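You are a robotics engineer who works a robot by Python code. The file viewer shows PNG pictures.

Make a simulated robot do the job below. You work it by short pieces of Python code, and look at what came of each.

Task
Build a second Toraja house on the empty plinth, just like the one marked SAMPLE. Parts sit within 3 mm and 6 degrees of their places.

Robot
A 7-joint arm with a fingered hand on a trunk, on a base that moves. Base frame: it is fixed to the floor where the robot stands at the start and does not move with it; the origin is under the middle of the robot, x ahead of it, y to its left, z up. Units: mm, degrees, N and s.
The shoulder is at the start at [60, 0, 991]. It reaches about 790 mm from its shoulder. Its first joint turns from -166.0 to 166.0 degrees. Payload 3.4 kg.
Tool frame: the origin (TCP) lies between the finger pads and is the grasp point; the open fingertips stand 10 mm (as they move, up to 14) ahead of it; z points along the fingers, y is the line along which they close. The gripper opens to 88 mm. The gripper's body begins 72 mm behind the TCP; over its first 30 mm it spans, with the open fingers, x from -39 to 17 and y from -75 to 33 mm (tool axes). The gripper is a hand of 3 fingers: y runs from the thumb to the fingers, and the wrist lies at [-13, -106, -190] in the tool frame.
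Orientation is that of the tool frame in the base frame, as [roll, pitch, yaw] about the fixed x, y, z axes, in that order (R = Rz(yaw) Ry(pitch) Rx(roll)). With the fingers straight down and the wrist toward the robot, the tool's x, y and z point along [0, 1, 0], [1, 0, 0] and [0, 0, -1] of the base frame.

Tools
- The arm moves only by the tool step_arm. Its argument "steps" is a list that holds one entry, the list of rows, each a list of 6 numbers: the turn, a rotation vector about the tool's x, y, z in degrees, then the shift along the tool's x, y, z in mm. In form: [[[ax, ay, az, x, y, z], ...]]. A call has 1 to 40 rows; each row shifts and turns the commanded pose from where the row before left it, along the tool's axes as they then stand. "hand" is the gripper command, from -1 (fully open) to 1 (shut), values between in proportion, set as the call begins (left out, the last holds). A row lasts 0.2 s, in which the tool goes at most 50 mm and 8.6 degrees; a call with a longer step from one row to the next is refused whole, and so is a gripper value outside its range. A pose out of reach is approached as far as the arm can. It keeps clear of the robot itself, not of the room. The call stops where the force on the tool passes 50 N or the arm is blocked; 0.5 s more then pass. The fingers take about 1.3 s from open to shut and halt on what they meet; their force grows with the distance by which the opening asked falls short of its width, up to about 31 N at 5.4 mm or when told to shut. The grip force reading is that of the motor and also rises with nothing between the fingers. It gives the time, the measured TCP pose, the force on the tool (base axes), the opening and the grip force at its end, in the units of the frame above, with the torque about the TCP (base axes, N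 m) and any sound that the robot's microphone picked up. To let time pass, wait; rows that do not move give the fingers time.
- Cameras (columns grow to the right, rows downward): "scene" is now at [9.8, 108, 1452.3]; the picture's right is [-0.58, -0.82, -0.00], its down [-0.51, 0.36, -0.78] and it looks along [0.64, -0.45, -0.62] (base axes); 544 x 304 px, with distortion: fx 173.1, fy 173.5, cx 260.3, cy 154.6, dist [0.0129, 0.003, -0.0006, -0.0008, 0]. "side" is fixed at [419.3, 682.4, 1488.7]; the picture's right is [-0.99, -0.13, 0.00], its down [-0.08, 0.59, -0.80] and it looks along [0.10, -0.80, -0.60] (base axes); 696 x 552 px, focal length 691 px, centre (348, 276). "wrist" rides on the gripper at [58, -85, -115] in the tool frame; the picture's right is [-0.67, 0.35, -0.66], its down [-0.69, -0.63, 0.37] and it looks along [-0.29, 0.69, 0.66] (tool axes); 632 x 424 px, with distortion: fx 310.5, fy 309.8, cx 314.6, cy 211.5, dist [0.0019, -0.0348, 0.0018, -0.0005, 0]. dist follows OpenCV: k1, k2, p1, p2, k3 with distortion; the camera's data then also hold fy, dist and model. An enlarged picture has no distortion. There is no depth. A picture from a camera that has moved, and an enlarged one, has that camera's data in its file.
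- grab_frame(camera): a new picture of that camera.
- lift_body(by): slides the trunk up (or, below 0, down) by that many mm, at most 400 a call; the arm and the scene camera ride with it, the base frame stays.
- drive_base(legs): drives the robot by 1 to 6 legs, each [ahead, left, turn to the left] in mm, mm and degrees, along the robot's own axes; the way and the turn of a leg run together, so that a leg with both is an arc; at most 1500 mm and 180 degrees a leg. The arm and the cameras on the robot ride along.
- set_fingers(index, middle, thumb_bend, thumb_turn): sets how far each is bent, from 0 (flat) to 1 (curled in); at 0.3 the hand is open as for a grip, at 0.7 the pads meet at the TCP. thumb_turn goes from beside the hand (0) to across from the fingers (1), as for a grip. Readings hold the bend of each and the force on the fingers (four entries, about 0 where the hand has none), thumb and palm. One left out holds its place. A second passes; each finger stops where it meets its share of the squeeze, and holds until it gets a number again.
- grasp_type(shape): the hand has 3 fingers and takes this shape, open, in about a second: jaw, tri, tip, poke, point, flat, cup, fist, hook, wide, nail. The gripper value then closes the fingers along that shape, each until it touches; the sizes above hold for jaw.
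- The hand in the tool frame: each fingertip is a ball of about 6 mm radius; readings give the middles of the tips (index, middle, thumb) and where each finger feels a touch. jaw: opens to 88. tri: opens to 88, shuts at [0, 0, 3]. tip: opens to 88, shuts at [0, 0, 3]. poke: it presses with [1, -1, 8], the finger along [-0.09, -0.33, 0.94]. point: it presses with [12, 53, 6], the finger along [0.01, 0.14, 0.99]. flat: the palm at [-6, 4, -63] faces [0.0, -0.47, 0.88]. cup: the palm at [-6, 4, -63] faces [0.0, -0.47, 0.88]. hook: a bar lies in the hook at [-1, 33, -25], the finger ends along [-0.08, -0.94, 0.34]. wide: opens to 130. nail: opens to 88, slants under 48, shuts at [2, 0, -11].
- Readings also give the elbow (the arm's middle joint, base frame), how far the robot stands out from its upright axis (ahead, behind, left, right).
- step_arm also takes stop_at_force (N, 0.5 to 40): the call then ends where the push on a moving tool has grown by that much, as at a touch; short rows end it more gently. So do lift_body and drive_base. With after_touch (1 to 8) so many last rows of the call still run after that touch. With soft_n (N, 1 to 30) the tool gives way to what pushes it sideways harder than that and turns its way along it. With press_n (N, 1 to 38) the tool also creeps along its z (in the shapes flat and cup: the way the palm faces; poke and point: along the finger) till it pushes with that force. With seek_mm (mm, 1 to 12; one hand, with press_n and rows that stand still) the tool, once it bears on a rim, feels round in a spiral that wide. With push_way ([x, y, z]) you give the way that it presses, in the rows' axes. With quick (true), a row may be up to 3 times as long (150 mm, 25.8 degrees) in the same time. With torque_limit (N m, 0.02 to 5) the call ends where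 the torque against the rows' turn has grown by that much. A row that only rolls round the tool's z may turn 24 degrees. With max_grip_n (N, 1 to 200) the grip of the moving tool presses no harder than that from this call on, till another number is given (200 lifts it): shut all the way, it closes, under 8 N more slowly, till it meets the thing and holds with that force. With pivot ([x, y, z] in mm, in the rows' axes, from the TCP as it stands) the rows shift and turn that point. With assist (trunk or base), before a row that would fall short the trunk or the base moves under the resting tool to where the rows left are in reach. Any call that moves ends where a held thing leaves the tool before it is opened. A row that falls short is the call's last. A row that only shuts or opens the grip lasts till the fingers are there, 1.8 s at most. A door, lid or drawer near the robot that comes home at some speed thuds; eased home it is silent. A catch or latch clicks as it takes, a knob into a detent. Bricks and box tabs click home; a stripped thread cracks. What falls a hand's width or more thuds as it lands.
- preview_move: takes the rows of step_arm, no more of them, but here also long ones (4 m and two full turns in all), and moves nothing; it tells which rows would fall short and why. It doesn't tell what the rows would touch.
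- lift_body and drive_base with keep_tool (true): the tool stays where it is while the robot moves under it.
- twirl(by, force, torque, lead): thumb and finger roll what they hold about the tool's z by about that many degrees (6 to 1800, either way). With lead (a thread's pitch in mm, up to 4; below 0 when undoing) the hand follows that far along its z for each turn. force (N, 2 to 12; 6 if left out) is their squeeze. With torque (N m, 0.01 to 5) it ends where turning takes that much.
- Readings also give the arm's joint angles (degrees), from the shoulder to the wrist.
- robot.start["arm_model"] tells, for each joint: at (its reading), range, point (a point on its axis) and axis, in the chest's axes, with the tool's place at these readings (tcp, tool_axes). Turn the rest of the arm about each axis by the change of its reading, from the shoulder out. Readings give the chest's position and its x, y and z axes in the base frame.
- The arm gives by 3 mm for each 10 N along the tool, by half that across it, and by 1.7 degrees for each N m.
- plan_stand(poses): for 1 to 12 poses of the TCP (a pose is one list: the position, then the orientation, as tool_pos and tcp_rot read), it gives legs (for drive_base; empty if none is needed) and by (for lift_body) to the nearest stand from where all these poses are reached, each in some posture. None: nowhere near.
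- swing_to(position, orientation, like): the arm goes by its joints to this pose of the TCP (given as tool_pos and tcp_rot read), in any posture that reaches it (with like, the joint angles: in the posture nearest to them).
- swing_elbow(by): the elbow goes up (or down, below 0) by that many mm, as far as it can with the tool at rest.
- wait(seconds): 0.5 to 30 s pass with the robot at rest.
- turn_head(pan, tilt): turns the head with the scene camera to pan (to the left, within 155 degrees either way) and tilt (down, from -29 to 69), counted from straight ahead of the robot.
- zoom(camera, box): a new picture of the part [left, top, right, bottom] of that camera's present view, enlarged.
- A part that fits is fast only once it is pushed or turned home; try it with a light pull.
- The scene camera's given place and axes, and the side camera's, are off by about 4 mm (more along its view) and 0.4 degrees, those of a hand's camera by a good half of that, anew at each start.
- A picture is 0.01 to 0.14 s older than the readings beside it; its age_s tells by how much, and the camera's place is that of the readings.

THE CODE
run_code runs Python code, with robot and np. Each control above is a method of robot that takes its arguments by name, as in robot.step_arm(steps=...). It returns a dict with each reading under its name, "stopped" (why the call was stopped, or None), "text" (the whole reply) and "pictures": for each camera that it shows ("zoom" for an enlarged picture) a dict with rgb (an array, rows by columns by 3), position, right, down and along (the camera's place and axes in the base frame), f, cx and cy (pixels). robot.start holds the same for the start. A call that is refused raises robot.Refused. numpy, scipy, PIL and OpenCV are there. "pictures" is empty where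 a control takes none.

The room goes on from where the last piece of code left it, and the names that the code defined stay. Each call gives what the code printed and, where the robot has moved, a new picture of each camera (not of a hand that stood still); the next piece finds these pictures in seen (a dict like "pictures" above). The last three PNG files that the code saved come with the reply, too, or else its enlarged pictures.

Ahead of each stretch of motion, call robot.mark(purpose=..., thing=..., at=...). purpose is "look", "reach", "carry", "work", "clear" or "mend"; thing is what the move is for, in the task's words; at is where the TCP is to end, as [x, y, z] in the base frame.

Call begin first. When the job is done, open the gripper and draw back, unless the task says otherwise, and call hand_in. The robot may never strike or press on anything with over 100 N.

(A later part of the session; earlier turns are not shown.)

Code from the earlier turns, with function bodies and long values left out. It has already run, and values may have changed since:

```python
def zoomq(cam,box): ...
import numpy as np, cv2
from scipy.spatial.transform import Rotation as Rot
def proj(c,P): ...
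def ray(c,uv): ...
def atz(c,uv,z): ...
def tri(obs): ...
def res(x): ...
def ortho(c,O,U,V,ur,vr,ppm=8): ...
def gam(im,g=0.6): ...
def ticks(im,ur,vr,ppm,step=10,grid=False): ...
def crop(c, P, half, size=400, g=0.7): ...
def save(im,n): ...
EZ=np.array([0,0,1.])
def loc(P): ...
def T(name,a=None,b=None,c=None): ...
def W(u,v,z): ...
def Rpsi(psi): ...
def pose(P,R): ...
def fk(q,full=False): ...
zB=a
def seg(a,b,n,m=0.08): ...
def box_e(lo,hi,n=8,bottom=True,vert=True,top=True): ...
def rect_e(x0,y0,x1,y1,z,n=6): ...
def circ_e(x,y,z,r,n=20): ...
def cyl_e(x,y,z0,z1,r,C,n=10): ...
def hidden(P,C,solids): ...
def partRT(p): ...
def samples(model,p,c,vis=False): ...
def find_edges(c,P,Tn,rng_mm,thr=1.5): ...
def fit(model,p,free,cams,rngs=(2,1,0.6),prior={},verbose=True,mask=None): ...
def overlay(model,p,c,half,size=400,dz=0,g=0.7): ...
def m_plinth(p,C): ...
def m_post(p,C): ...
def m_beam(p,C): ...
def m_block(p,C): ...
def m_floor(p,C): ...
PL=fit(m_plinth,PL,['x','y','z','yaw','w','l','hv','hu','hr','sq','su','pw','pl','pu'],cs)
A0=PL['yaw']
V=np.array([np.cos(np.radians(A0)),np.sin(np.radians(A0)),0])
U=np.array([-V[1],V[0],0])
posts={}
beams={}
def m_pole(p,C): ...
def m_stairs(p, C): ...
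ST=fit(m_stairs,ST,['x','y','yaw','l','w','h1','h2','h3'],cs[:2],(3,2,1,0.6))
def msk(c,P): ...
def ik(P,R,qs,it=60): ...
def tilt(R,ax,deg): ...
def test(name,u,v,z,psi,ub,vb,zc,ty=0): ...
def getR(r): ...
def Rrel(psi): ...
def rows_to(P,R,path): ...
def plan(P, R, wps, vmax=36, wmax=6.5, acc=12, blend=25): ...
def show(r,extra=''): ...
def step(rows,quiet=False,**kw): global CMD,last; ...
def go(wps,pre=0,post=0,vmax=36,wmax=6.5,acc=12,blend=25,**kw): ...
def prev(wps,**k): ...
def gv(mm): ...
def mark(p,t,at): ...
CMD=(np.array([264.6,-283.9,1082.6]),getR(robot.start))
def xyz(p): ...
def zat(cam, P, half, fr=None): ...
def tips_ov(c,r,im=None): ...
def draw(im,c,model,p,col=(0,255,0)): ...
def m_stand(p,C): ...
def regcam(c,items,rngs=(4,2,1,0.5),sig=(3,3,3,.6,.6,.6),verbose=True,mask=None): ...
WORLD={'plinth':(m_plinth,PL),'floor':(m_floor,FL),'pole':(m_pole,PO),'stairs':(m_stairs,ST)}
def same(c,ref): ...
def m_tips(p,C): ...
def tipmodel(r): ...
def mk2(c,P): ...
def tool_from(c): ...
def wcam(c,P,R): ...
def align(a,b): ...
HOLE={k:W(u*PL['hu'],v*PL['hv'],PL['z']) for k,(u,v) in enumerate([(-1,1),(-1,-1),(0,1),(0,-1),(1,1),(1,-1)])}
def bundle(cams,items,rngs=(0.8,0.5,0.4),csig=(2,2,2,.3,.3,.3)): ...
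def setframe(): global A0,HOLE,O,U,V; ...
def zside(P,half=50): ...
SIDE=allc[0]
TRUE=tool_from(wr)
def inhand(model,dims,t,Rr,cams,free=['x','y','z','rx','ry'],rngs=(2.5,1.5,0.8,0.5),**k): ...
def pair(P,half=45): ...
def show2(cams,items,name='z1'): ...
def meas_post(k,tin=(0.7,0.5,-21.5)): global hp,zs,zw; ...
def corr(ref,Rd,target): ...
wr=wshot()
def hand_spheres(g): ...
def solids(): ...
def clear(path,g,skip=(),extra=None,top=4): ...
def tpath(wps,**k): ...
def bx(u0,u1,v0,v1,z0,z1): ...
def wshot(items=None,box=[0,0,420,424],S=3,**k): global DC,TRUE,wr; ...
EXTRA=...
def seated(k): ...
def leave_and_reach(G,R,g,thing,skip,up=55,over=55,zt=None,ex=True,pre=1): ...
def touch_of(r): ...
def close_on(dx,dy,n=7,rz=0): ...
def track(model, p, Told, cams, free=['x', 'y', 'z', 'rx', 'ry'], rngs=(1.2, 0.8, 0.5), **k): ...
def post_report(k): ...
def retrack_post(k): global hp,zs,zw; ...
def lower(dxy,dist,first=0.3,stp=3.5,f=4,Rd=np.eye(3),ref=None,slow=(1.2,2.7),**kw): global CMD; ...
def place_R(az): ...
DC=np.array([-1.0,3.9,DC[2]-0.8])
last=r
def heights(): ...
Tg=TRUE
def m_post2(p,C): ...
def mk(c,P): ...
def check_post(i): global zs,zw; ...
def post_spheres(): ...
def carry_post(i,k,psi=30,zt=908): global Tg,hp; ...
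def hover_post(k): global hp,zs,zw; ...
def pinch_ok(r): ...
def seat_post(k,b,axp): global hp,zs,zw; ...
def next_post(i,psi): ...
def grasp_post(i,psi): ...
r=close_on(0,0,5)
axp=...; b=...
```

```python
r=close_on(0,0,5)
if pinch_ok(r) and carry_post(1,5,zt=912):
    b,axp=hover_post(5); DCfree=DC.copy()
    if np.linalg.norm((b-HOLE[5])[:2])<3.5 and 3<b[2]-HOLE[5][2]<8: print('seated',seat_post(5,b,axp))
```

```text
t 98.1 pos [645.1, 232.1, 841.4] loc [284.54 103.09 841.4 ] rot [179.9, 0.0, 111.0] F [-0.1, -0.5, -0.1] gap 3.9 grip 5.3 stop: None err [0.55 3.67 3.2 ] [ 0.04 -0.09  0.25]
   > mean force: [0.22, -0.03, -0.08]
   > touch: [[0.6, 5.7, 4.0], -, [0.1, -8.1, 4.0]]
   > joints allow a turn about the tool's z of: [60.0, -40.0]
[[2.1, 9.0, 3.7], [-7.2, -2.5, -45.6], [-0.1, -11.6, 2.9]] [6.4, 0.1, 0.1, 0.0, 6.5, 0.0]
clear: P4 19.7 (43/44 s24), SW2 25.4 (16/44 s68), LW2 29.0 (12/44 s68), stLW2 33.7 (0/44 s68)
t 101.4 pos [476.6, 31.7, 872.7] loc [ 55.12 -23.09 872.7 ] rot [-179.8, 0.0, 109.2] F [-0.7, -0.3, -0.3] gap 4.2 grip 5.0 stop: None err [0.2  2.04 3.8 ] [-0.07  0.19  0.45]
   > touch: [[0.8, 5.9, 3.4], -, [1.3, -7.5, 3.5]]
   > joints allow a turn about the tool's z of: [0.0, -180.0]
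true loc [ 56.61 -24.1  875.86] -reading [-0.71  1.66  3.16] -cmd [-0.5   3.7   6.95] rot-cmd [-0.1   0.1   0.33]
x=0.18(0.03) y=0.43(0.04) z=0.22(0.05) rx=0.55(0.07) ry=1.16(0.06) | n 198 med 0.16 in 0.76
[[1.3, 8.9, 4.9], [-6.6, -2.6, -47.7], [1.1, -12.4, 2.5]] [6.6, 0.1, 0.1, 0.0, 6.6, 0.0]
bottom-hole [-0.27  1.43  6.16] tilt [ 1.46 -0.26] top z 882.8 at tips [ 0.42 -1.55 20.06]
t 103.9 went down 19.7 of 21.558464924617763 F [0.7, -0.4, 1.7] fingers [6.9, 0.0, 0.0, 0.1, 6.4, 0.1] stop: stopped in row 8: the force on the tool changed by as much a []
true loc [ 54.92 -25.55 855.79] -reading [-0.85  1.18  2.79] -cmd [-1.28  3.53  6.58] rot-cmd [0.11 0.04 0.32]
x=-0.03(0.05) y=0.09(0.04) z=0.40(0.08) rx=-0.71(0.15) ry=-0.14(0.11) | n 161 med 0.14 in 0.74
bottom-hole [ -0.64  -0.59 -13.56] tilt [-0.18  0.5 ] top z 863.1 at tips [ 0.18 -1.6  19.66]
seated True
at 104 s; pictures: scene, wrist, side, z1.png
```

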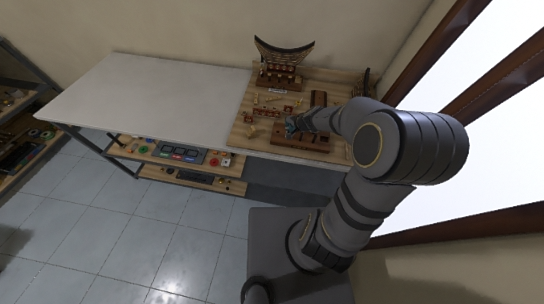

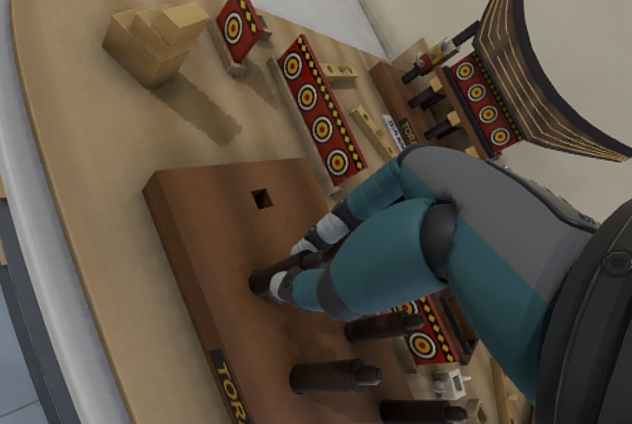

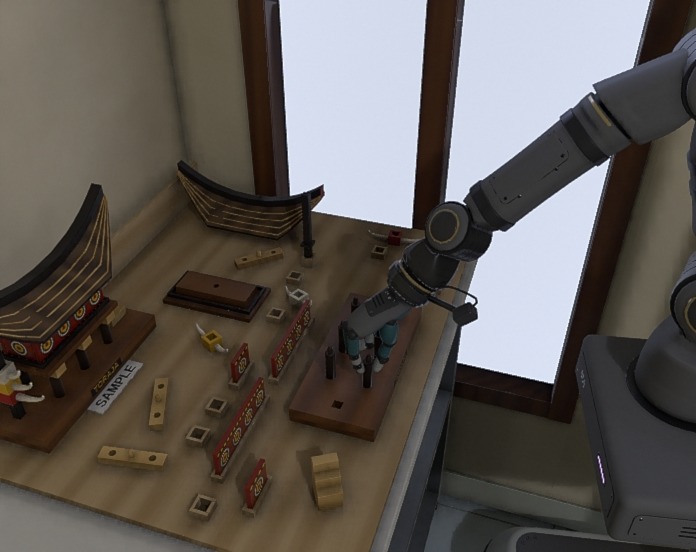

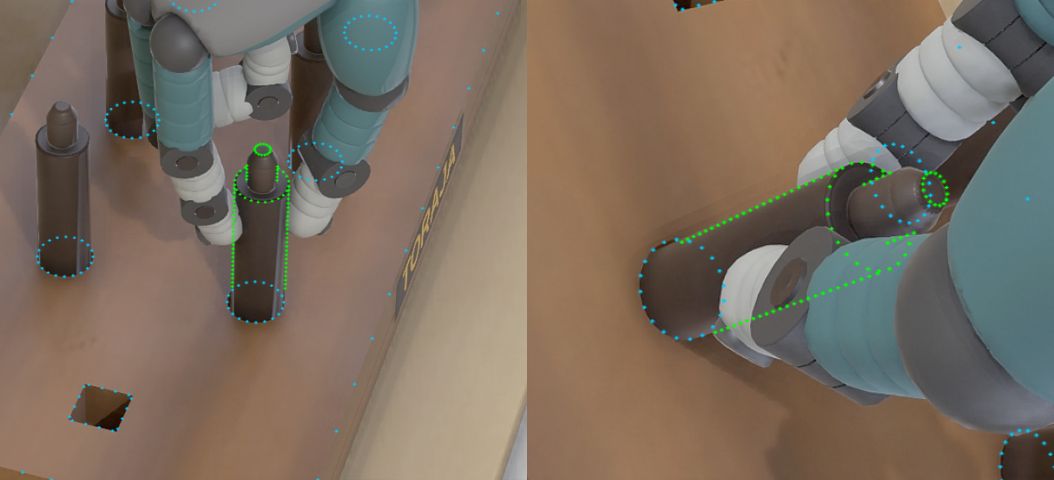

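```python
DC=DCfree.copy()
Rs,ts=partRT(ST); Rst=Rpsi(ST['yaw']); Gs=ts+Rs@np.array([5.9,0,35])-Rst@np.array([-1,-0.5,2.5]); print(loc(Gs),ST)
P=CMD[0]; pre=Gs-DC+EZ*45
wps=[(P+28*EZ,CMD[1]),(P+45*EZ+U*10,None),(pre+EZ*22-U*25,None),(pre,Rst)]
clear(tpath(wps,blend=18),30)
Rpl=Rrel(90); Ppl=W(-101.6+5.9,0,821.3+35+10)
path=plan(*CMD,wps+[(Gs-DC,Rst)],blend=18); rows=rows_to(*CMD,path)
chk=rows_to(*CMD,[path[k] for k in range(2,len(path),3)]+[path[-1],(pre+50*EZ,Rst)]+[(pre+50*EZ+(Ppl+60*EZ-pre-50*EZ)*a,Rrel(-58.3+148.3*a)) for a in np.linspace(0.1,1,10)]+[(Ppl-25*EZ,Rpl)])
print(robot.preview_move(steps=[chk])['text'])
```

```text
[213.51 -23.73 832.7 ] {'x': 503.68681936950065, 'y': 192.81653411175245, 'z': 795.2032394163119, 'yaw': -69.50174324088782, 'l': 34.9895847699313, 'w': 29.56282170034266, 'h1': 25.799970765502046, 'h2': 39.966069506446914, 'h3': 53.590911121565256}
clear: P5 7.0 (0/33 s44), P4 10.5 (0/33 s23), stairs 21.4 (32/33 s29), plinth 33.8 (0/33 s44)
every row is in reach
fingertips at the last pose, as now bent (base frame): [[472.0, -109.0, 841.0], [477.0, -122.0, 893.0], [467.0, -130.0, 842.0]]
at 104 s; pictures: scene, wrist, side
```

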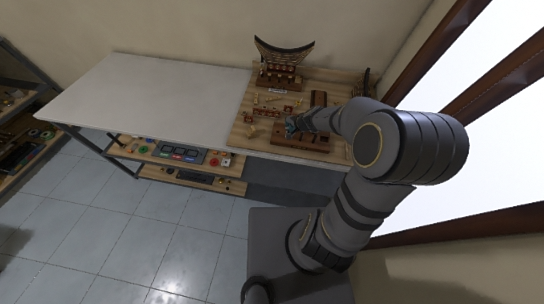

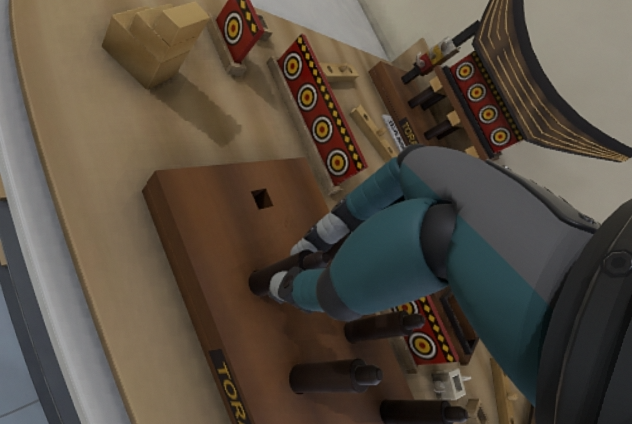

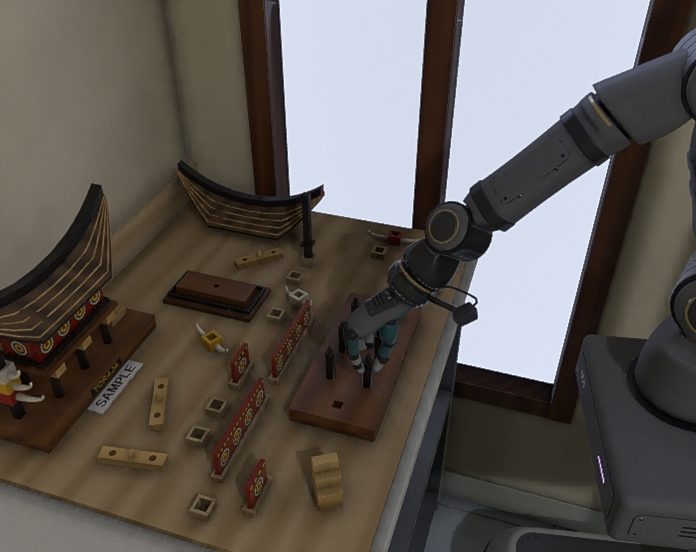

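```python
mark('reach','stairs',Gs-DC)
r=go(wps,pre=1,blend=18,hand=gv(32))
r=robot.grasp_type(shape='jaw'); last=r; print(r['fingertips'],r['joint angles'])
wshot()
def trm(): return tipmodel(dict(tool_pos=TRUE[0],tcp_rot=pose(*TRUE)[3:],fingertips=last['fingertips']))
r=go([(Gs-DC,Rst)],vmax=20,acc=8,hand=gv(40),pre=0)
wshot(); print('tips in stairs frame',[(Rs.T@(TRUE[0]+TRUE[1]@np.array(t)-ts)) for t in last['fingertips']])
zs,zw=pair(Gs,45); show2([zs,zw],[(m_stairs,ST),(m_tips,trm())])
```

```text
t 109.3 pos [506.7, 184.9, 873.6] loc [211.25 -23.45 873.6 ] rot [-179.9, -0.1, 20.7] F [0.6, 0.0, -0.5] gap 31.8 grip 0.1 stop: None err [-0.67  1.43  2.85] [ 0.13 -0.06  0.2 ]
   > joints allow a turn about the tool's z of: [50.0, -220.0]
[[5.0, 49.2, 1.5], [-8.5, 45.9, 3.3], [-0.4, -49.9, 0.6]] [-30.1, 39.6, 7.4, 76.7, -40.8, 79.0, 119.2]
cam d [0.64 1.65 1.43 0.17 0.01 0.05] sd [0.03 0.03 0.03 0.01 0.01 0.01] n 1694 med 0.09 in 0.84
true loc [212.2  -24.9  876.68] -reading [-1.23  1.11  2.98] -cmd [-1.9   2.64  5.93] rot-cmd [ 0.13 -0.16  0.18]
t 111.8 pos [508.8, 186.3, 830.7] loc [213.03 -21.66 830.7 ] rot [-179.8, -0.1, 20.6] F [-0.1, 0.5, -0.1] gap 39.8 grip 0.1 stop: None err [0.03 1.77 3.93] [ 0.22 -0.02  0.1 ]
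   > joints allow a turn about the tool's z of: [50.0, -220.0]
cam d [ 0.2  -0.15 -0.05  0.18  0.03  0.09] sd [0.03 0.03 0.03 0.01 0.01 0.01] n 1287 med 0.10 in 0.81
true loc [213.22 -23.25 833.06] -reading [-1.52  0.49  2.36] -cmd [-1.49  2.26  6.29] rot-cmd [ 0.1  -0.18  0.15]
tips in stairs frame [array([31.69,  5.54, 33.96]), array([33.72, -7.86, 34.81]), array([-20.  ,   1.1 ,  35.07])]
at 112 s; pictures: scene, wrist, side, z1.png
```

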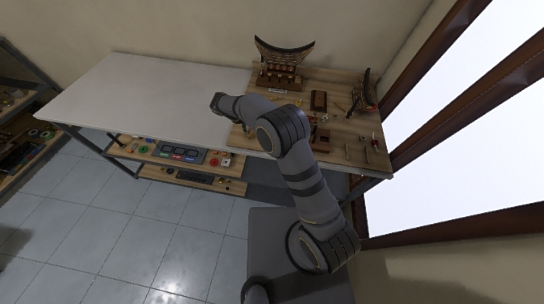

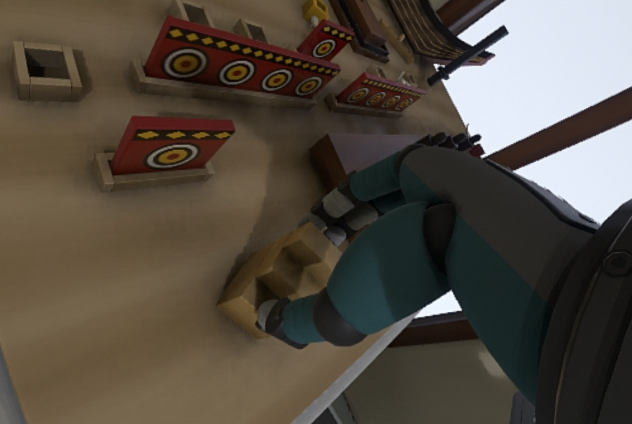

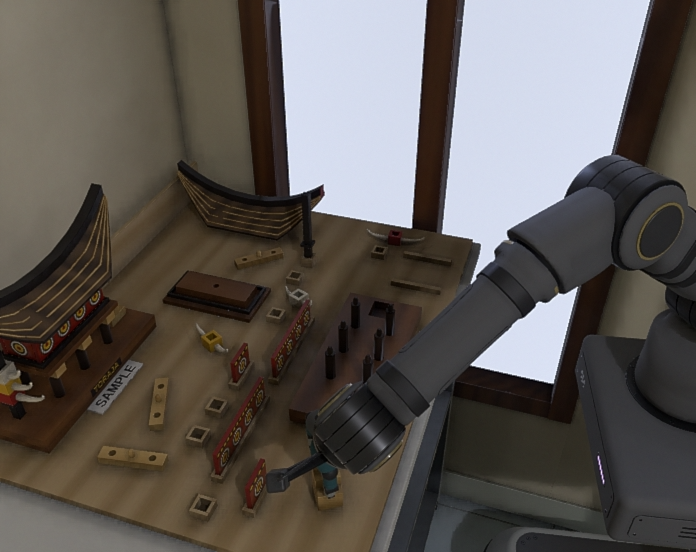

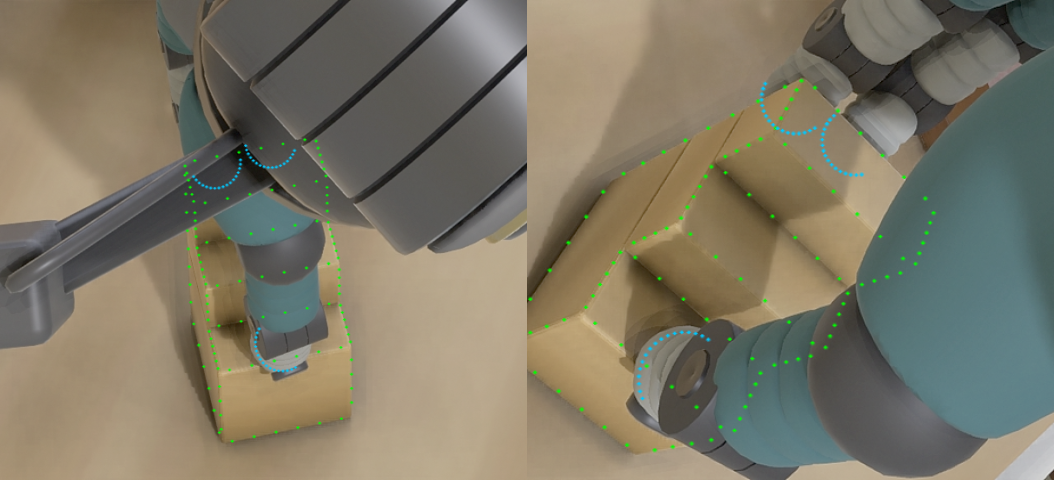

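```python
r=close_on(0,0,7); print(touch_of(r))
def grab(model,p):
    global HM,HP,Tg
    HM=model; Rp,tp=partRT(p); HP={k:v for k,v in p.items()}; HP.update(x=0,y=0,z=0,rx=0,ry=0,yaw=0,R0=Rp,t0=tp); Tg=TRUE
def held_now(T=None):
    T=T or TRUE; Rp,tp=partRT(HP); Rd=T[1]@Tg[1].T; return Rd@Rp,T[0]+Rd@(tp-Tg[0])
def tool_for(Rt_,tt):
    # commanded pose that puts the held part at (Rt_,tt)
    Rp,tp=held_now(); return corr(tp,Rt_@Rp.T,tt)
def held_spheres(pts):
    Rp,tp=held_now(); return np.array([[*(TRUE[1].T@(tp+Rp@np.array(q[:3],float)-TRUE[0])),q[3]] for q in pts])
def Rz(a): return Rot.from_euler('z',a,degrees=True).as_matrix()
def remeasure(Rt_,tt,half=45,c0=(0,0,0),rngs=(2,1.2,0.8,0.5),mask=None,others=(),free=['x','y','z','rx','ry','yaw'],cams='sw',**k):
    global HP,Tg,zs,zw
    wshot(verbose=False); Rp,tp=held_now(); zs,zw=pair(tp+Rp@np.array(c0,float),half)
    HP=inhand(HM,{a:b for a,b in HP.items() if a not in('R0','t0')},tp,Rp,[{'s':zs,'w':zw}[c] for c in cams],free,rngs,mask=mask,**k); Tg=TRUE
    return report(Rt_,tt,others)
def report(Rt_,tt,others=()):
    Rp,tp=partRT(HP); e=np.degrees(Rot.from_matrix(Rp@Rt_.T).as_rotvec()); d=tp-tt
    print('part-target: u %.2f v %.2f z %.2f | rot about u %.2f v %.2f z %.2f'%(d@U,d@V,d[2],e@U,e@V,e[2]),'| fingers',last['finger forces'])
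    show2([zs,zw],[(HM,HP)]+list(others)); return Rp,tp
tc=touch_of(r)
if tc and tc[2] is not None and (tc[0] is not None or tc[1] is not None):
    WORLD.pop('stairs'); wshot(verbose=False); 
    st2=fit(m_stairs,ST,['x','y','yaw'],[same(zat('wrist',Gs,40),wr),zside(Gs,45)],(1.5,1,0.6))
    grab(m_stairs,st2)
    Rgoal=Rz(A0+90); tgoal=W(-101.59,0,PL['z']-13.6-0.4)
    Pn,Rn=tool_for(Rgoal,tgoal+EZ*19); P=CMD[0]; zt=932-DC[2]
    wps=[(P+25*EZ,CMD[1]),(np.r_[P[:2],zt-8],None),(np.r_[(P*.6+Pn*.4)[:2],zt],None),(np.r_[Pn[:2],zt],Rn),(Pn,Rn)]
    sp=held_spheres([(x,y,z,3) for x in (-15,15) for y in (-12,12) for z in (3,22)]+[(15,y,50,3) for y in (-12,12)])
    c=clear(tpath(wps,blend=20),24,skip=('table','plinth'),extra=sp)
    if c>3:
        mark('carry','stairs',Pn-19*EZ); r=go(wps,blend=20,wmax=7.5,max_grip_n=10)
        Rp,tp=remeasure(Rgoal,tgoal,c0=(0,0,15),others=[(m_plinth,PL)])
```

```text
t 113.3 pos [508.7, 186.4, 830.5] loc [213.11 -21.78 830.5 ] rot [-179.8, -0.1, 20.6] F [0.3, 0.0, -0.3] gap 18.6 grip 6.5 stop: None err [-0.07  1.87  3.73] [ 0.22 -0.02  0.1 ]
   > mean force: [0.16, 0.06, 0.27]
   > touch: [[5.2, 10.1, 3.7], [-9.4, 9.9, 3.7], [-0.4, -14.2, 2.0]]
   > joints allow a turn about the tool's z of: [50.0, -220.0]
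[[5.1, 13.3, 4.3], [-8.9, 14.8, 3.1], [-0.1, -18.1, 2.1]] [5.4, 1.6, 0.0, 0.0, 7.1, 0.0]
[[5.2, 10.1, 3.7], [-9.4, 9.9, 3.7], [-0.4, -14.2, 2.0]]
true loc [213.29 -23.37 832.83] -reading [-1.53  0.49  2.33] -cmd [-1.59  2.35  6.06] rot-cmd [ 0.12 -0.16  0.17]
x=502.78(0.03) y=193.74(0.04) yaw=-66.40(0.13) | n 171 med 0.13 in 0.82
clear: P0 8.5 (59/60 s23), P1 13.7 (59/60 s8), P5 21.3 (29/60 s65), P3 21.4 (37/60 s67)
t 118.8 pos [471.5, -120.3, 860.2] loc [-94.95   1.56 860.2 ] rot [179.9, -0.1, 165.5] F [0.9, 0.0, 0.2] gap 18.3 grip 9.5 stop: None err [0.92 0.42 2.38] [ 0.12  0.07 -0.15]
   > touch: [[5.0, 8.6, 3.7], [-9.2, 10.2, 1.2], [2.1, -13.5, 2.3]]
   > joints allow a turn about the tool's z of: [80.0, -100.0]
true loc [-91.94  -1.03 863.86] -reading [-1.95  3.46  3.66] -cmd [-1.03  3.88  6.04] rot-cmd [ 0.22  0.17 -0.11]
x=-1.63(0.06) y=0.22(0.05) z=0.40(0.04) rx=-1.60(0.09) ry=1.36(0.09) yaw=-2.70(0.10) | n 150 med 0.09 in 0.91
part-target: u 0.12 v -0.03 z 19.34 | rot about u -1.53 v -1.17 z -2.96 | fingers [7.8, 2.2, 0.0, 0.1, 9.8, 0.0]
at 119 s; pictures: scene, wrist, side, z1.png
```

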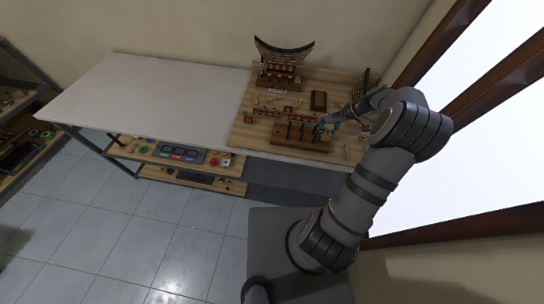

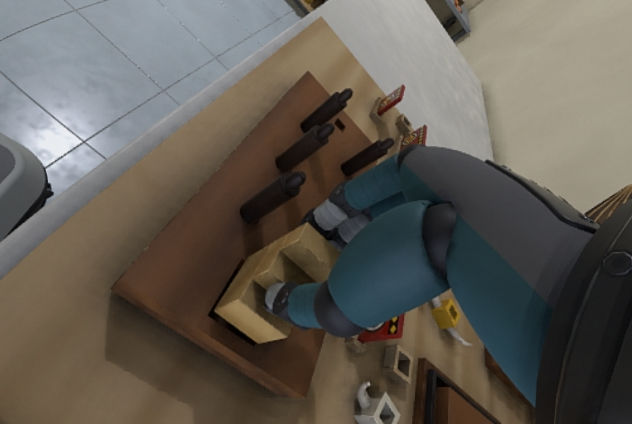

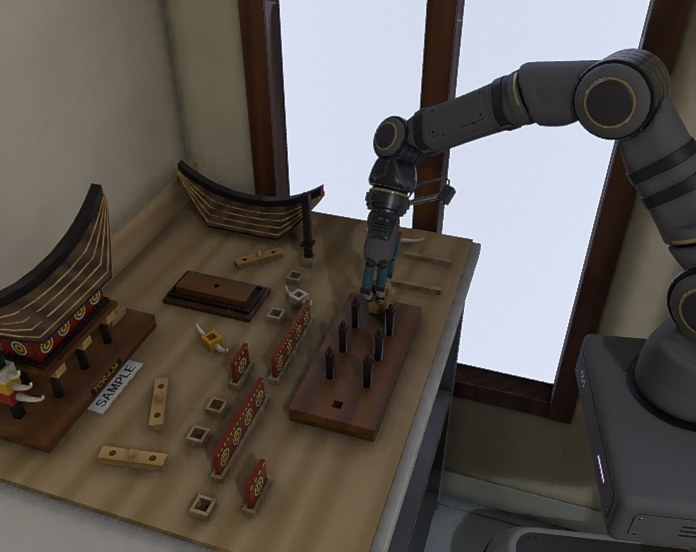

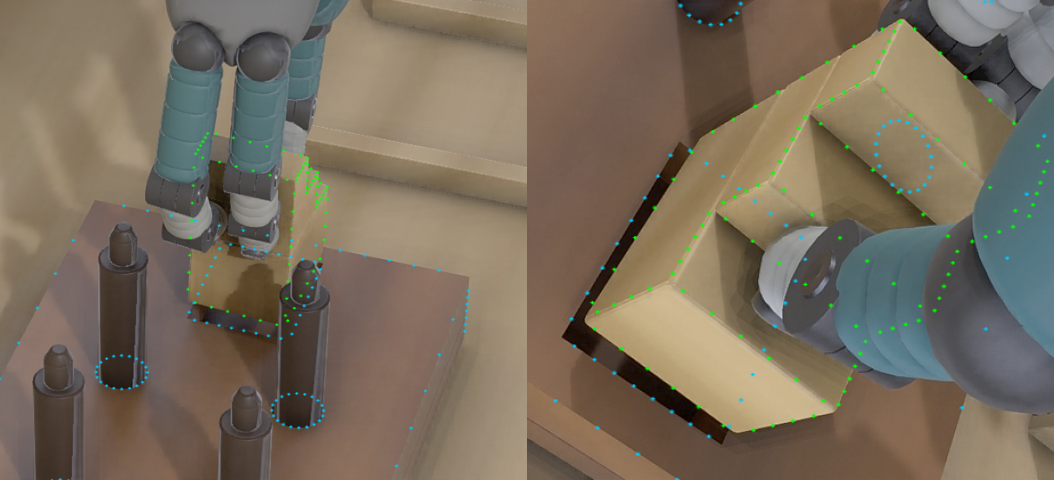

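```python
Pn,Rn=tool_for(Rgoal,tgoal+EZ*15.6)
r=go([(Pn,Rn)],vmax=6,acc=4,wmax=3)
Rp,tp=remeasure(Rgoal,tgoal,c0=(0,0,15),others=[(m_plinth,PL)],rngs=(1.2,0.8,0.5))
```

```text
t 120.0 pos [470.3, -121.3, 857.3] loc [-96.17   0.58 857.3 ] rot [178.8, -1.7, 168.6] F [-0.1, 0.3, 0.3] gap 18.6 grip 9.6 stop: None err [-0.65  0.43  3.01] [ 0.1   0.12 -0.03]
   > touch: [[4.9, 9.7, 3.9], [-9.0, 10.7, 1.9], [1.3, -14.2, 2.8]]
   > joints allow a turn about the tool's z of: [90.0, -100.0]
true loc [-93.35  -0.48 860.09] -reading [-0.49  2.97  2.79] -cmd [-1.14  3.41  5.8 ] rot-cmd [0.13 0.24 0.  ]
x=0.03(0.06) y=0.07(0.04) z=0.04(0.05) rx=0.15(0.08) ry=-0.06(0.10) yaw=0.22(0.09) | n 147 med 0.09 in 0.88
part-target: u -0.51 v -0.09 z 15.42 | rot about u 0.18 v -0.02 z 0.33 | fingers [7.9, 2.0, 0.0, 0.0, 10.0, 0.1]
at 120 s; pictures: scene, wrist, side, z1.png
```

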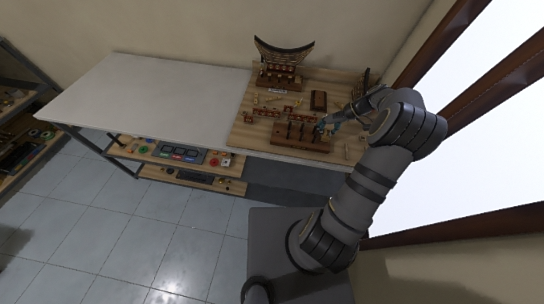

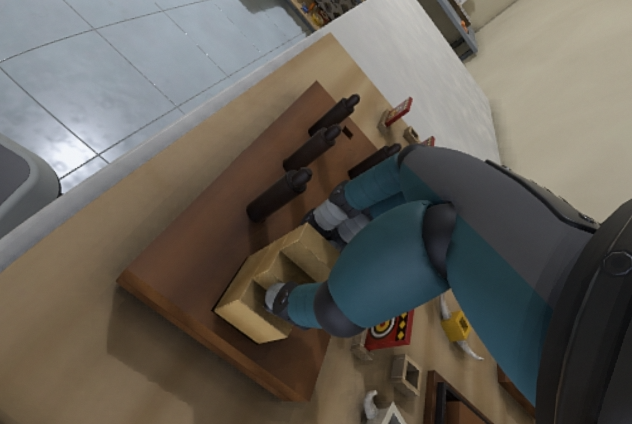

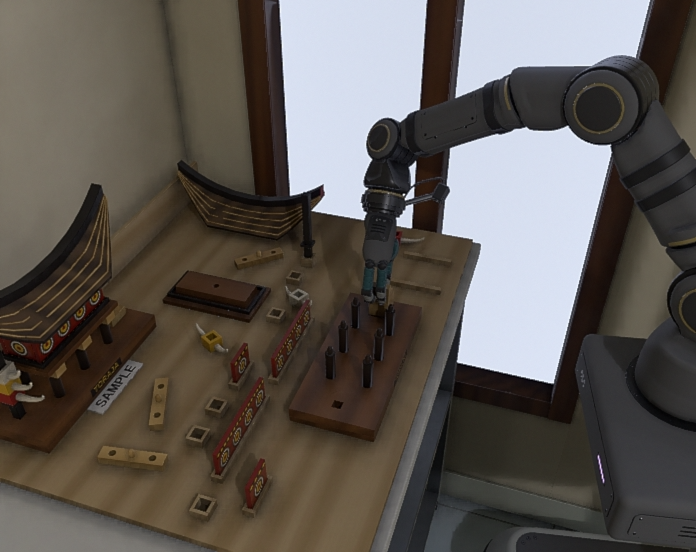

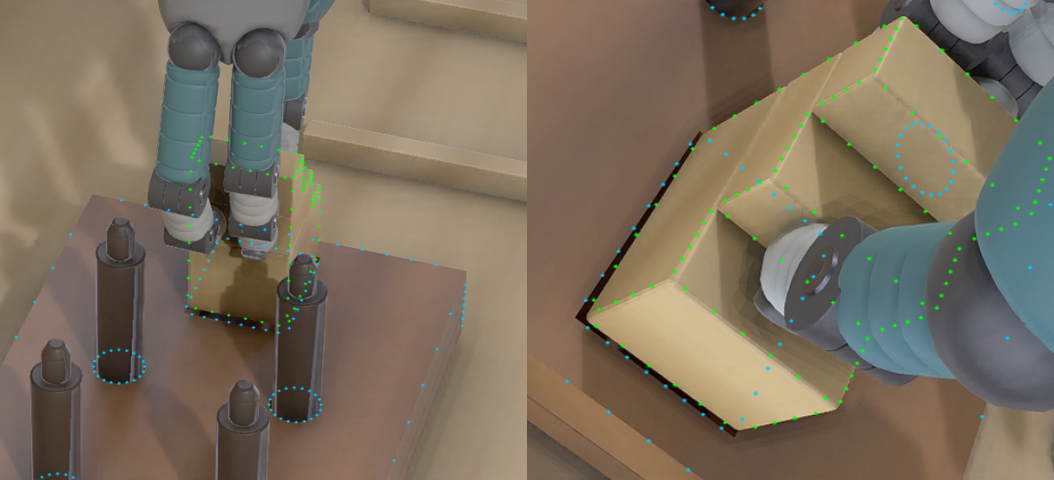

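```python
def seat(Rt_,tt,extra=2.0,f=4,rot=True,**k):
    global DCfree
    DCfree=DC.copy(); Rp,tp=partRT(HP); d=tt-tp
    return lower(d[:2],-d[2]+extra,f=f,Rd=(Rt_@Rp.T if rot else np.eye(3)),ref=tp,**k)
r=seat(Rgoal,tgoal)
Rp,tp=remeasure(Rgoal,tgoal,c0=(0,0,25),others=[(m_plinth,PL)],mask=lambda c,P:P[:,2]>822)
```

```text
t 122.3 went down 15.9 of 17.41793208153399 F [-0.1, -1.0, 1.8] fingers [8.1, 2.2, 0.0, 0.1, 10.5, 0.1] stop:  []
true loc [-92.56  -0.62 844.34] -reading [-0.88  2.48  2.94] -cmd [-1.24  3.72  7.47] rot-cmd [ 0.13 -0.12  0.29]
x=-0.40(0.12) y=0.09(0.09) z=0.51(0.06) rx=0.31(0.15) ry=0.65(0.16) yaw=0.48(0.13) | n 113 med 0.10 in 0.88
part-target: u -0.07 v 0.02 z 0.17 | rot about u -0.04 v -0.59 z 0.76 | fingers [8.1, 2.2, 0.0, 0.1, 10.5, 0.1]
at 122 s; pictures: scene, wrist, side, z1.png
```

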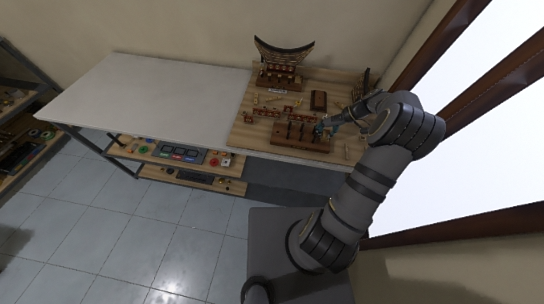

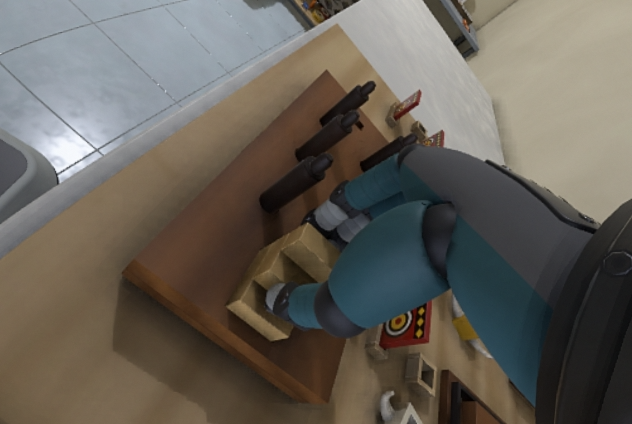

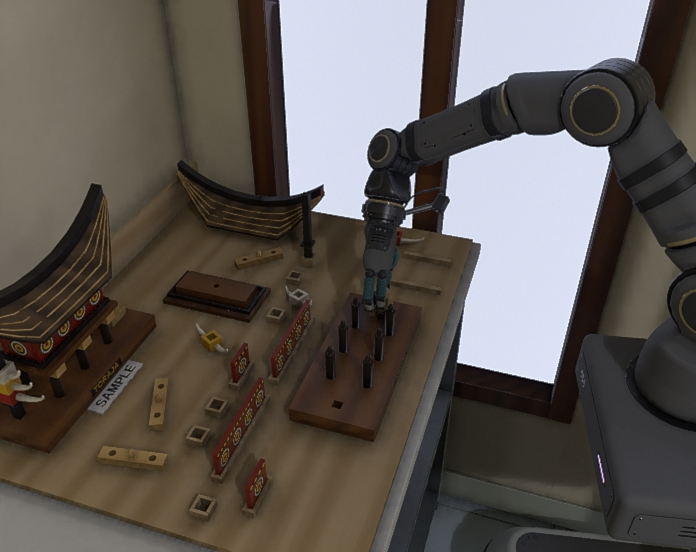

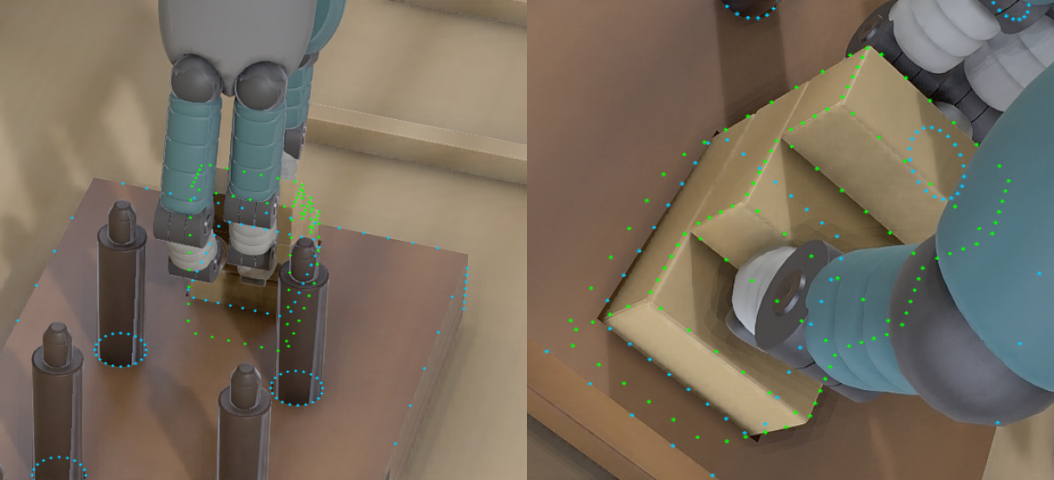

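```python
st3=dict(ST); st3.update(x=tgoal[0],y=tgoal[1],z=tgoal[2]+0.15,yaw=A0+90)
def m_stairs_in(p,C):
    E,S=m_stairs(p,C); return E,S+[('b',(-60,-60,-20),(60,60,13.9))]
EXTRA['stairs']=(m_stairs,st3)
DC=DCfree.copy()
P=CMD[0]; wps=[(P+45*EZ,CMD[1]),(P+88*EZ,Rrel(98))]
clear(tpath(wps),32)
mark('clear','stairs',P+88*EZ)
r=go(wps,pre=1,hand=gv(32))
wr=wshot()
zb=same(zoomq('wrist',[0,60,240,220]),wr); save(gam(zb['rgb']),'z1')
```

```text
clear: stairs 1.4 (0/12 s44), P0 2.4 (0/12 s23), P1 8.6 (0/12 s8), plinth 19.5 (0/12 s29)
t 125.1 pos [470.7, -120.4, 927.4] loc [-95.21   0.79 927.4 ] rot [179.9, 0.0, 176.5] F [0.8, 0.2, -0.6] gap 32.4 grip 0.1 stop: None err [-0.37  0.85  2.53] [ 0.1  -0.01 -0.25]
   > joints allow a turn about the tool's z of: [90.0, -50.0]
cam d [ 0.17  0.86  0.2   0.1  -0.1  -0.02] sd [0.07 0.06 0.04 0.01 0.01 0.01] n 842 med 0.14 in 0.72
true loc [-93.04  -0.01 930.23] -reading [-0.37  2.29  2.83] -cmd [-0.74  3.13  5.36] rot-cmd [ 0.1   0.08 -0.14]
at 125 s; pictures: scene, wrist, side, z1.png
```

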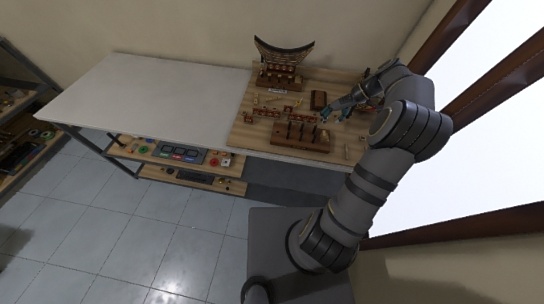

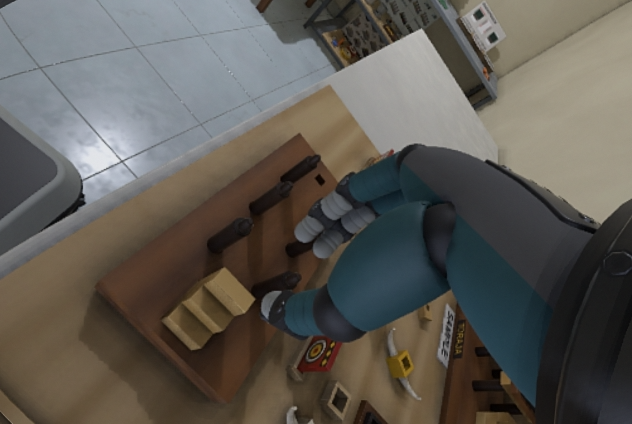

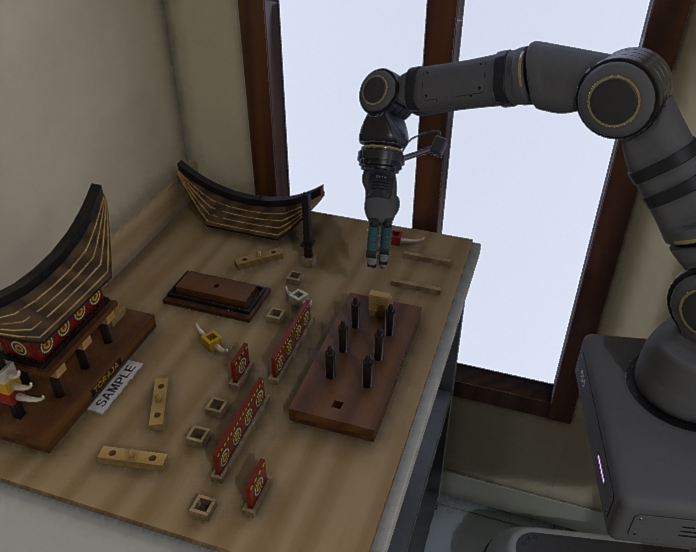

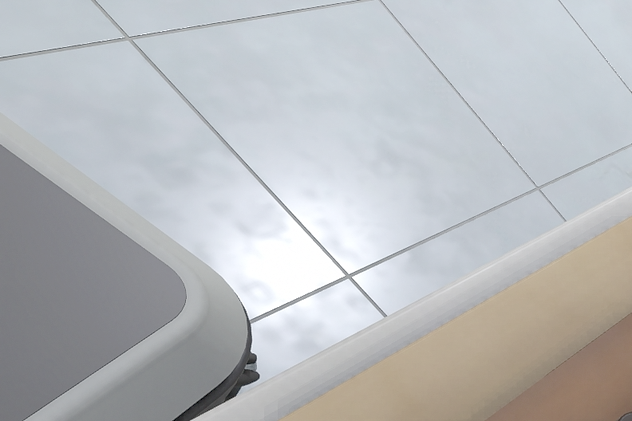

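```python
for z in (30,60,100,150,200): print(z,[atz(zb,uv,z)[:2].round(0) for uv in ((259,376),(180,418),(251,340),(0,113),(25,420),(0,145))])
zB2=same(zB,SIDE)
for z in (150,200): print(z,[atz(zB2,uv,z)[:2].round(0) for uv in ((215,545),(600,490),(64,550))])
```

```text
30 [array([227., 218.]), array([210., 129.]), array([190., 249.]), array([-144.,  292.]), array([124.,  47.]), array([-115.,  262.])]
60 [array([232., 206.]), array([216., 119.]), array([197., 235.]), array([-128.,  277.]), array([133.,  40.]), array([-99., 249.])]
100 [array([239., 189.]), array([224., 106.]), array([205., 218.]), array([-106.,  258.]), array([144.,  30.]), array([-78., 230.])]
150 [array([248., 169.]), array([233.,  90.]), array([216., 195.]), array([-79., 234.]), array([158.,  18.]), array([-53., 208.])]
200 [array([257., 148.]), array([243.,  74.]), array([227., 173.]), array([-51., 209.]), array([172.,   6.]), array([-27., 185.])]
150 [array([ 166., -179.]), array([ -13., -229.]), array([ 234., -168.])]
200 [array([ 175., -147.]), array([   3., -195.]), array([ 241., -136.])]
at 125 s; pictures: none, as the robot has not moved
```

```python
b1=beams[1]
mark('reach','beam',[b1['x'],b1['y'],803])
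r=robot.drive_base(legs=[[129.0,80.0,-11.35]]); last=r; print(r['text'])
print(loc(np.r_[r['robot x, y, heading'][:2],0]))
CMD=(np.array(r['tool_pos'])-[0,1.5,0],getR(r)); DC=np.array([-1,3.3,3.0])
wr=wshot(rngs=(10,6,4,2,1,0.5),sig=(8,8,8,1.5,1.5,1.5))
im=gam(wr['rgb'],.7)
for m_,p_ in WORLD.values(): draw(im,wr,m_,p_)
save(cv2.resize(im,None,fx=.6,fy=.6,interpolation=cv2.INTER_AREA),'z1')
```

```text
t: 126.6
tool_pos: [573.3, -145.1, 926.7]
tcp_rot: [180.0, 0.0, 165.1]
force: [-0.4, 0.0, 0.0]
ft_torque: [-0.02, -0.02, 0.03]
finger_gap: 32.4
finger_force: 0.1
shape: jaw
bend: [0.56, 0.56, 0.55, 1.0]
finger forces: [0.0, 0.0, 0.0, 0.0, 0.1, 0.0]
fingertips: [[5.0, 22.1, 4.1], [-8.9, 21.8, 2.8], [-0.8, -22.8, 2.9]]
joint angles: [35.8, 33.7, 10.5, 76.3, 27.9, 86.7, -118.5]
elbow: [315.9, -68.1, 1190.1]
trunk travel left (down, up): [-464.0, 126.0]
robot x, y, heading: [138.8, 71.3, -11.3]
stands out: [529.0, 266.0, 272.0, 287.0]
chest position: [134.8, 67.5, 990.8]
chest axes: [[0.98, -0.199, 0.0006], [0.199, 0.98, 0.0002], [-0.0006, -0.0001, 1.0]]
head pan, tilt: [0.0, 58.0]
[  28.07 -362.12    0.  ]
cam d [ 0.22 -0.66 -0.59  0.12 -0.02  0.07] sd [0.05 0.04 0.02 0.01 0.01 0.01] n 1741 med 0.13 in 0.78
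true loc [-97.5  104.19 930.51] -reading [-1.63  2.28  3.81] -cmd [-1.63  3.78  3.81] rot-cmd [0.11 0.07 0.04]
at 127 s; pictures: scene, wrist, side, z1.png
```

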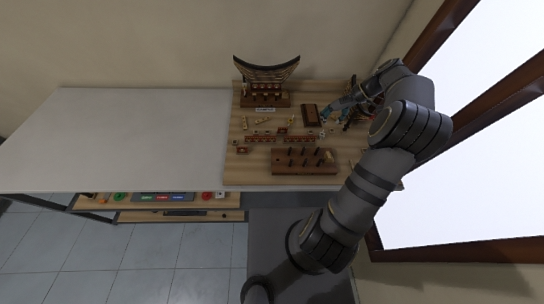

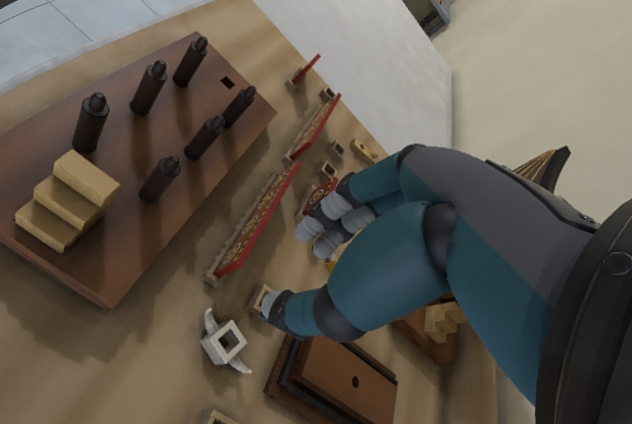

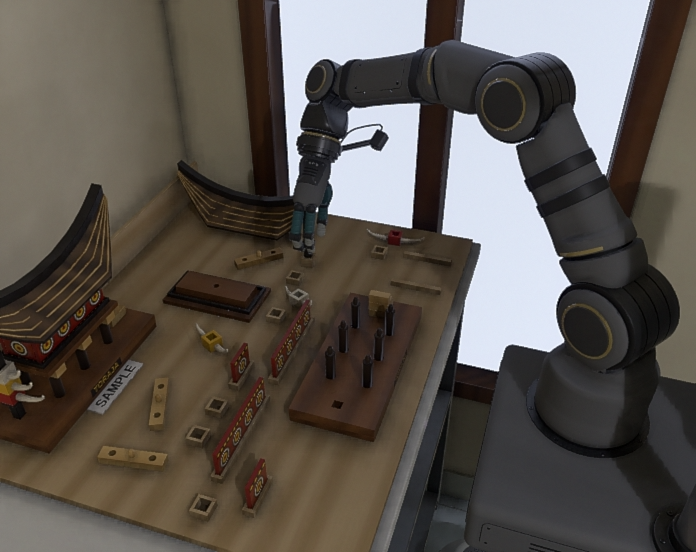

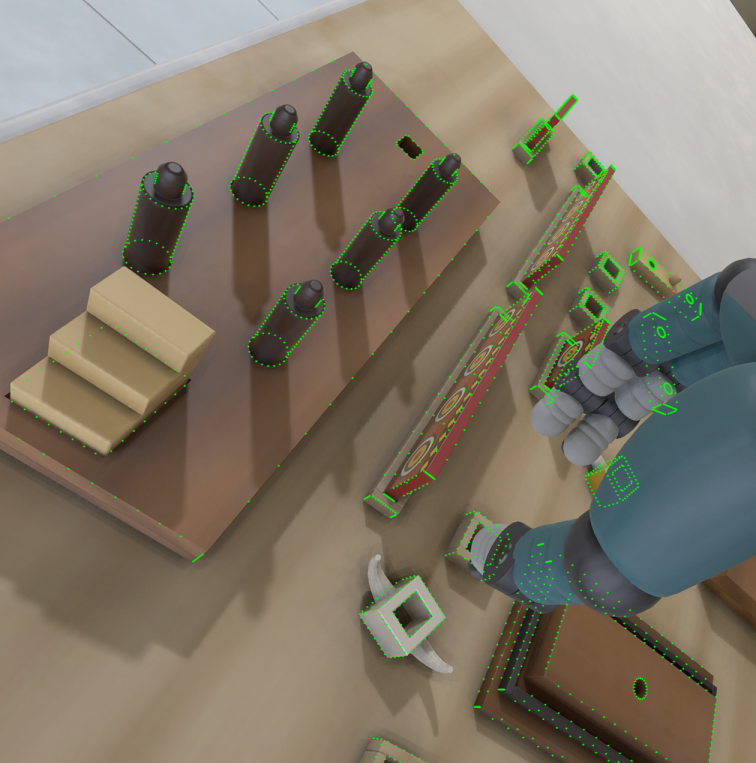

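```python
def beam_grasp(i,psi_near):
    b=beams[i]; cands=[b['yaw']+90+180*k for k in (-2,-1,0,1)]; a=min(cands,key=lambda c:abs(c-A0-psi_near))
    R=Rpsi(a); return np.array([b['x'],b['y'],807.3])-R@np.array([-0.5,-1.5,0]),R
G,R=beam_grasp(1,95); Gc=G-DC; P=CMD[0]
wps=[(P*0.35+(Gc+95*EZ)*0.65,None),(Gc+55*EZ,R),(Gc+12*EZ,R)]
c=clear(tpath(wps+[(Gc,R)]),36)
rows=rows_to(*CMD,plan(*CMD,wps+[(Gc,R)])); pv=robot.preview_move(steps=[rows])['text']; print(pv)
if c>0.5 and 'every row' in pv:
    mark('reach','beam',Gc)
    r=go(wps,hand=gv(36)); print(r['joint angles']); wshot()
    zs,zw=pair(G,50); beams[1]=fit(m_beam,beams[1],['x','y','yaw'],[zs,zw],(1,0.6)); show2([zs,zw],[(m_beam,beams[1]),(m_tips,trm())])
```

```text
clear: table 2.2 (52/53 s14), b1 7.6 (52/53 s44), b2 16.5 (52/53 s41), sampleroof 37.1 (49/53 s59)
every row is in reach
fingertips at the last pose, as now bent (base frame): [[746.0, 196.0, 801.0], [760.0, 195.0, 801.0], [749.0, 151.0, 801.0]]
t 130.1 pos [748.1, 173.9, 816.7] loc [247.55 215.46 816.7 ] rot [-180.0, -0.2, 178.3] F [0.3, -0.2, 0.0] gap 35.4 grip 0.1 stop: None err [-1.13  2.42  1.21] [ 0.01  0.2  -0.03]
   > joints allow a turn about the tool's z of: [170.0, 0.0]
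[-6.6, 69.9, 18.4, 35.8, 20.5, 74.2, -92.1]
cam d [-0.22 -0.6  -0.65 -0.09 -0.07  0.16] sd [0.21 0.14 0.08 0.05 0.08 0.03] n 264 med 0.11 in 0.91
true loc [248.25 213.98 819.59] -reading [-1.31  0.98  2.89] -cmd [-2.44  3.4   4.11] rot-cmd [-0.05  0.33 -0.16]
x=748.08(0.02) y=173.75(0.03) yaw=-1.67(0.07) | n 171 med 0.09 in 0.87
at 130 s; pictures: scene, wrist, side, z1.png
```

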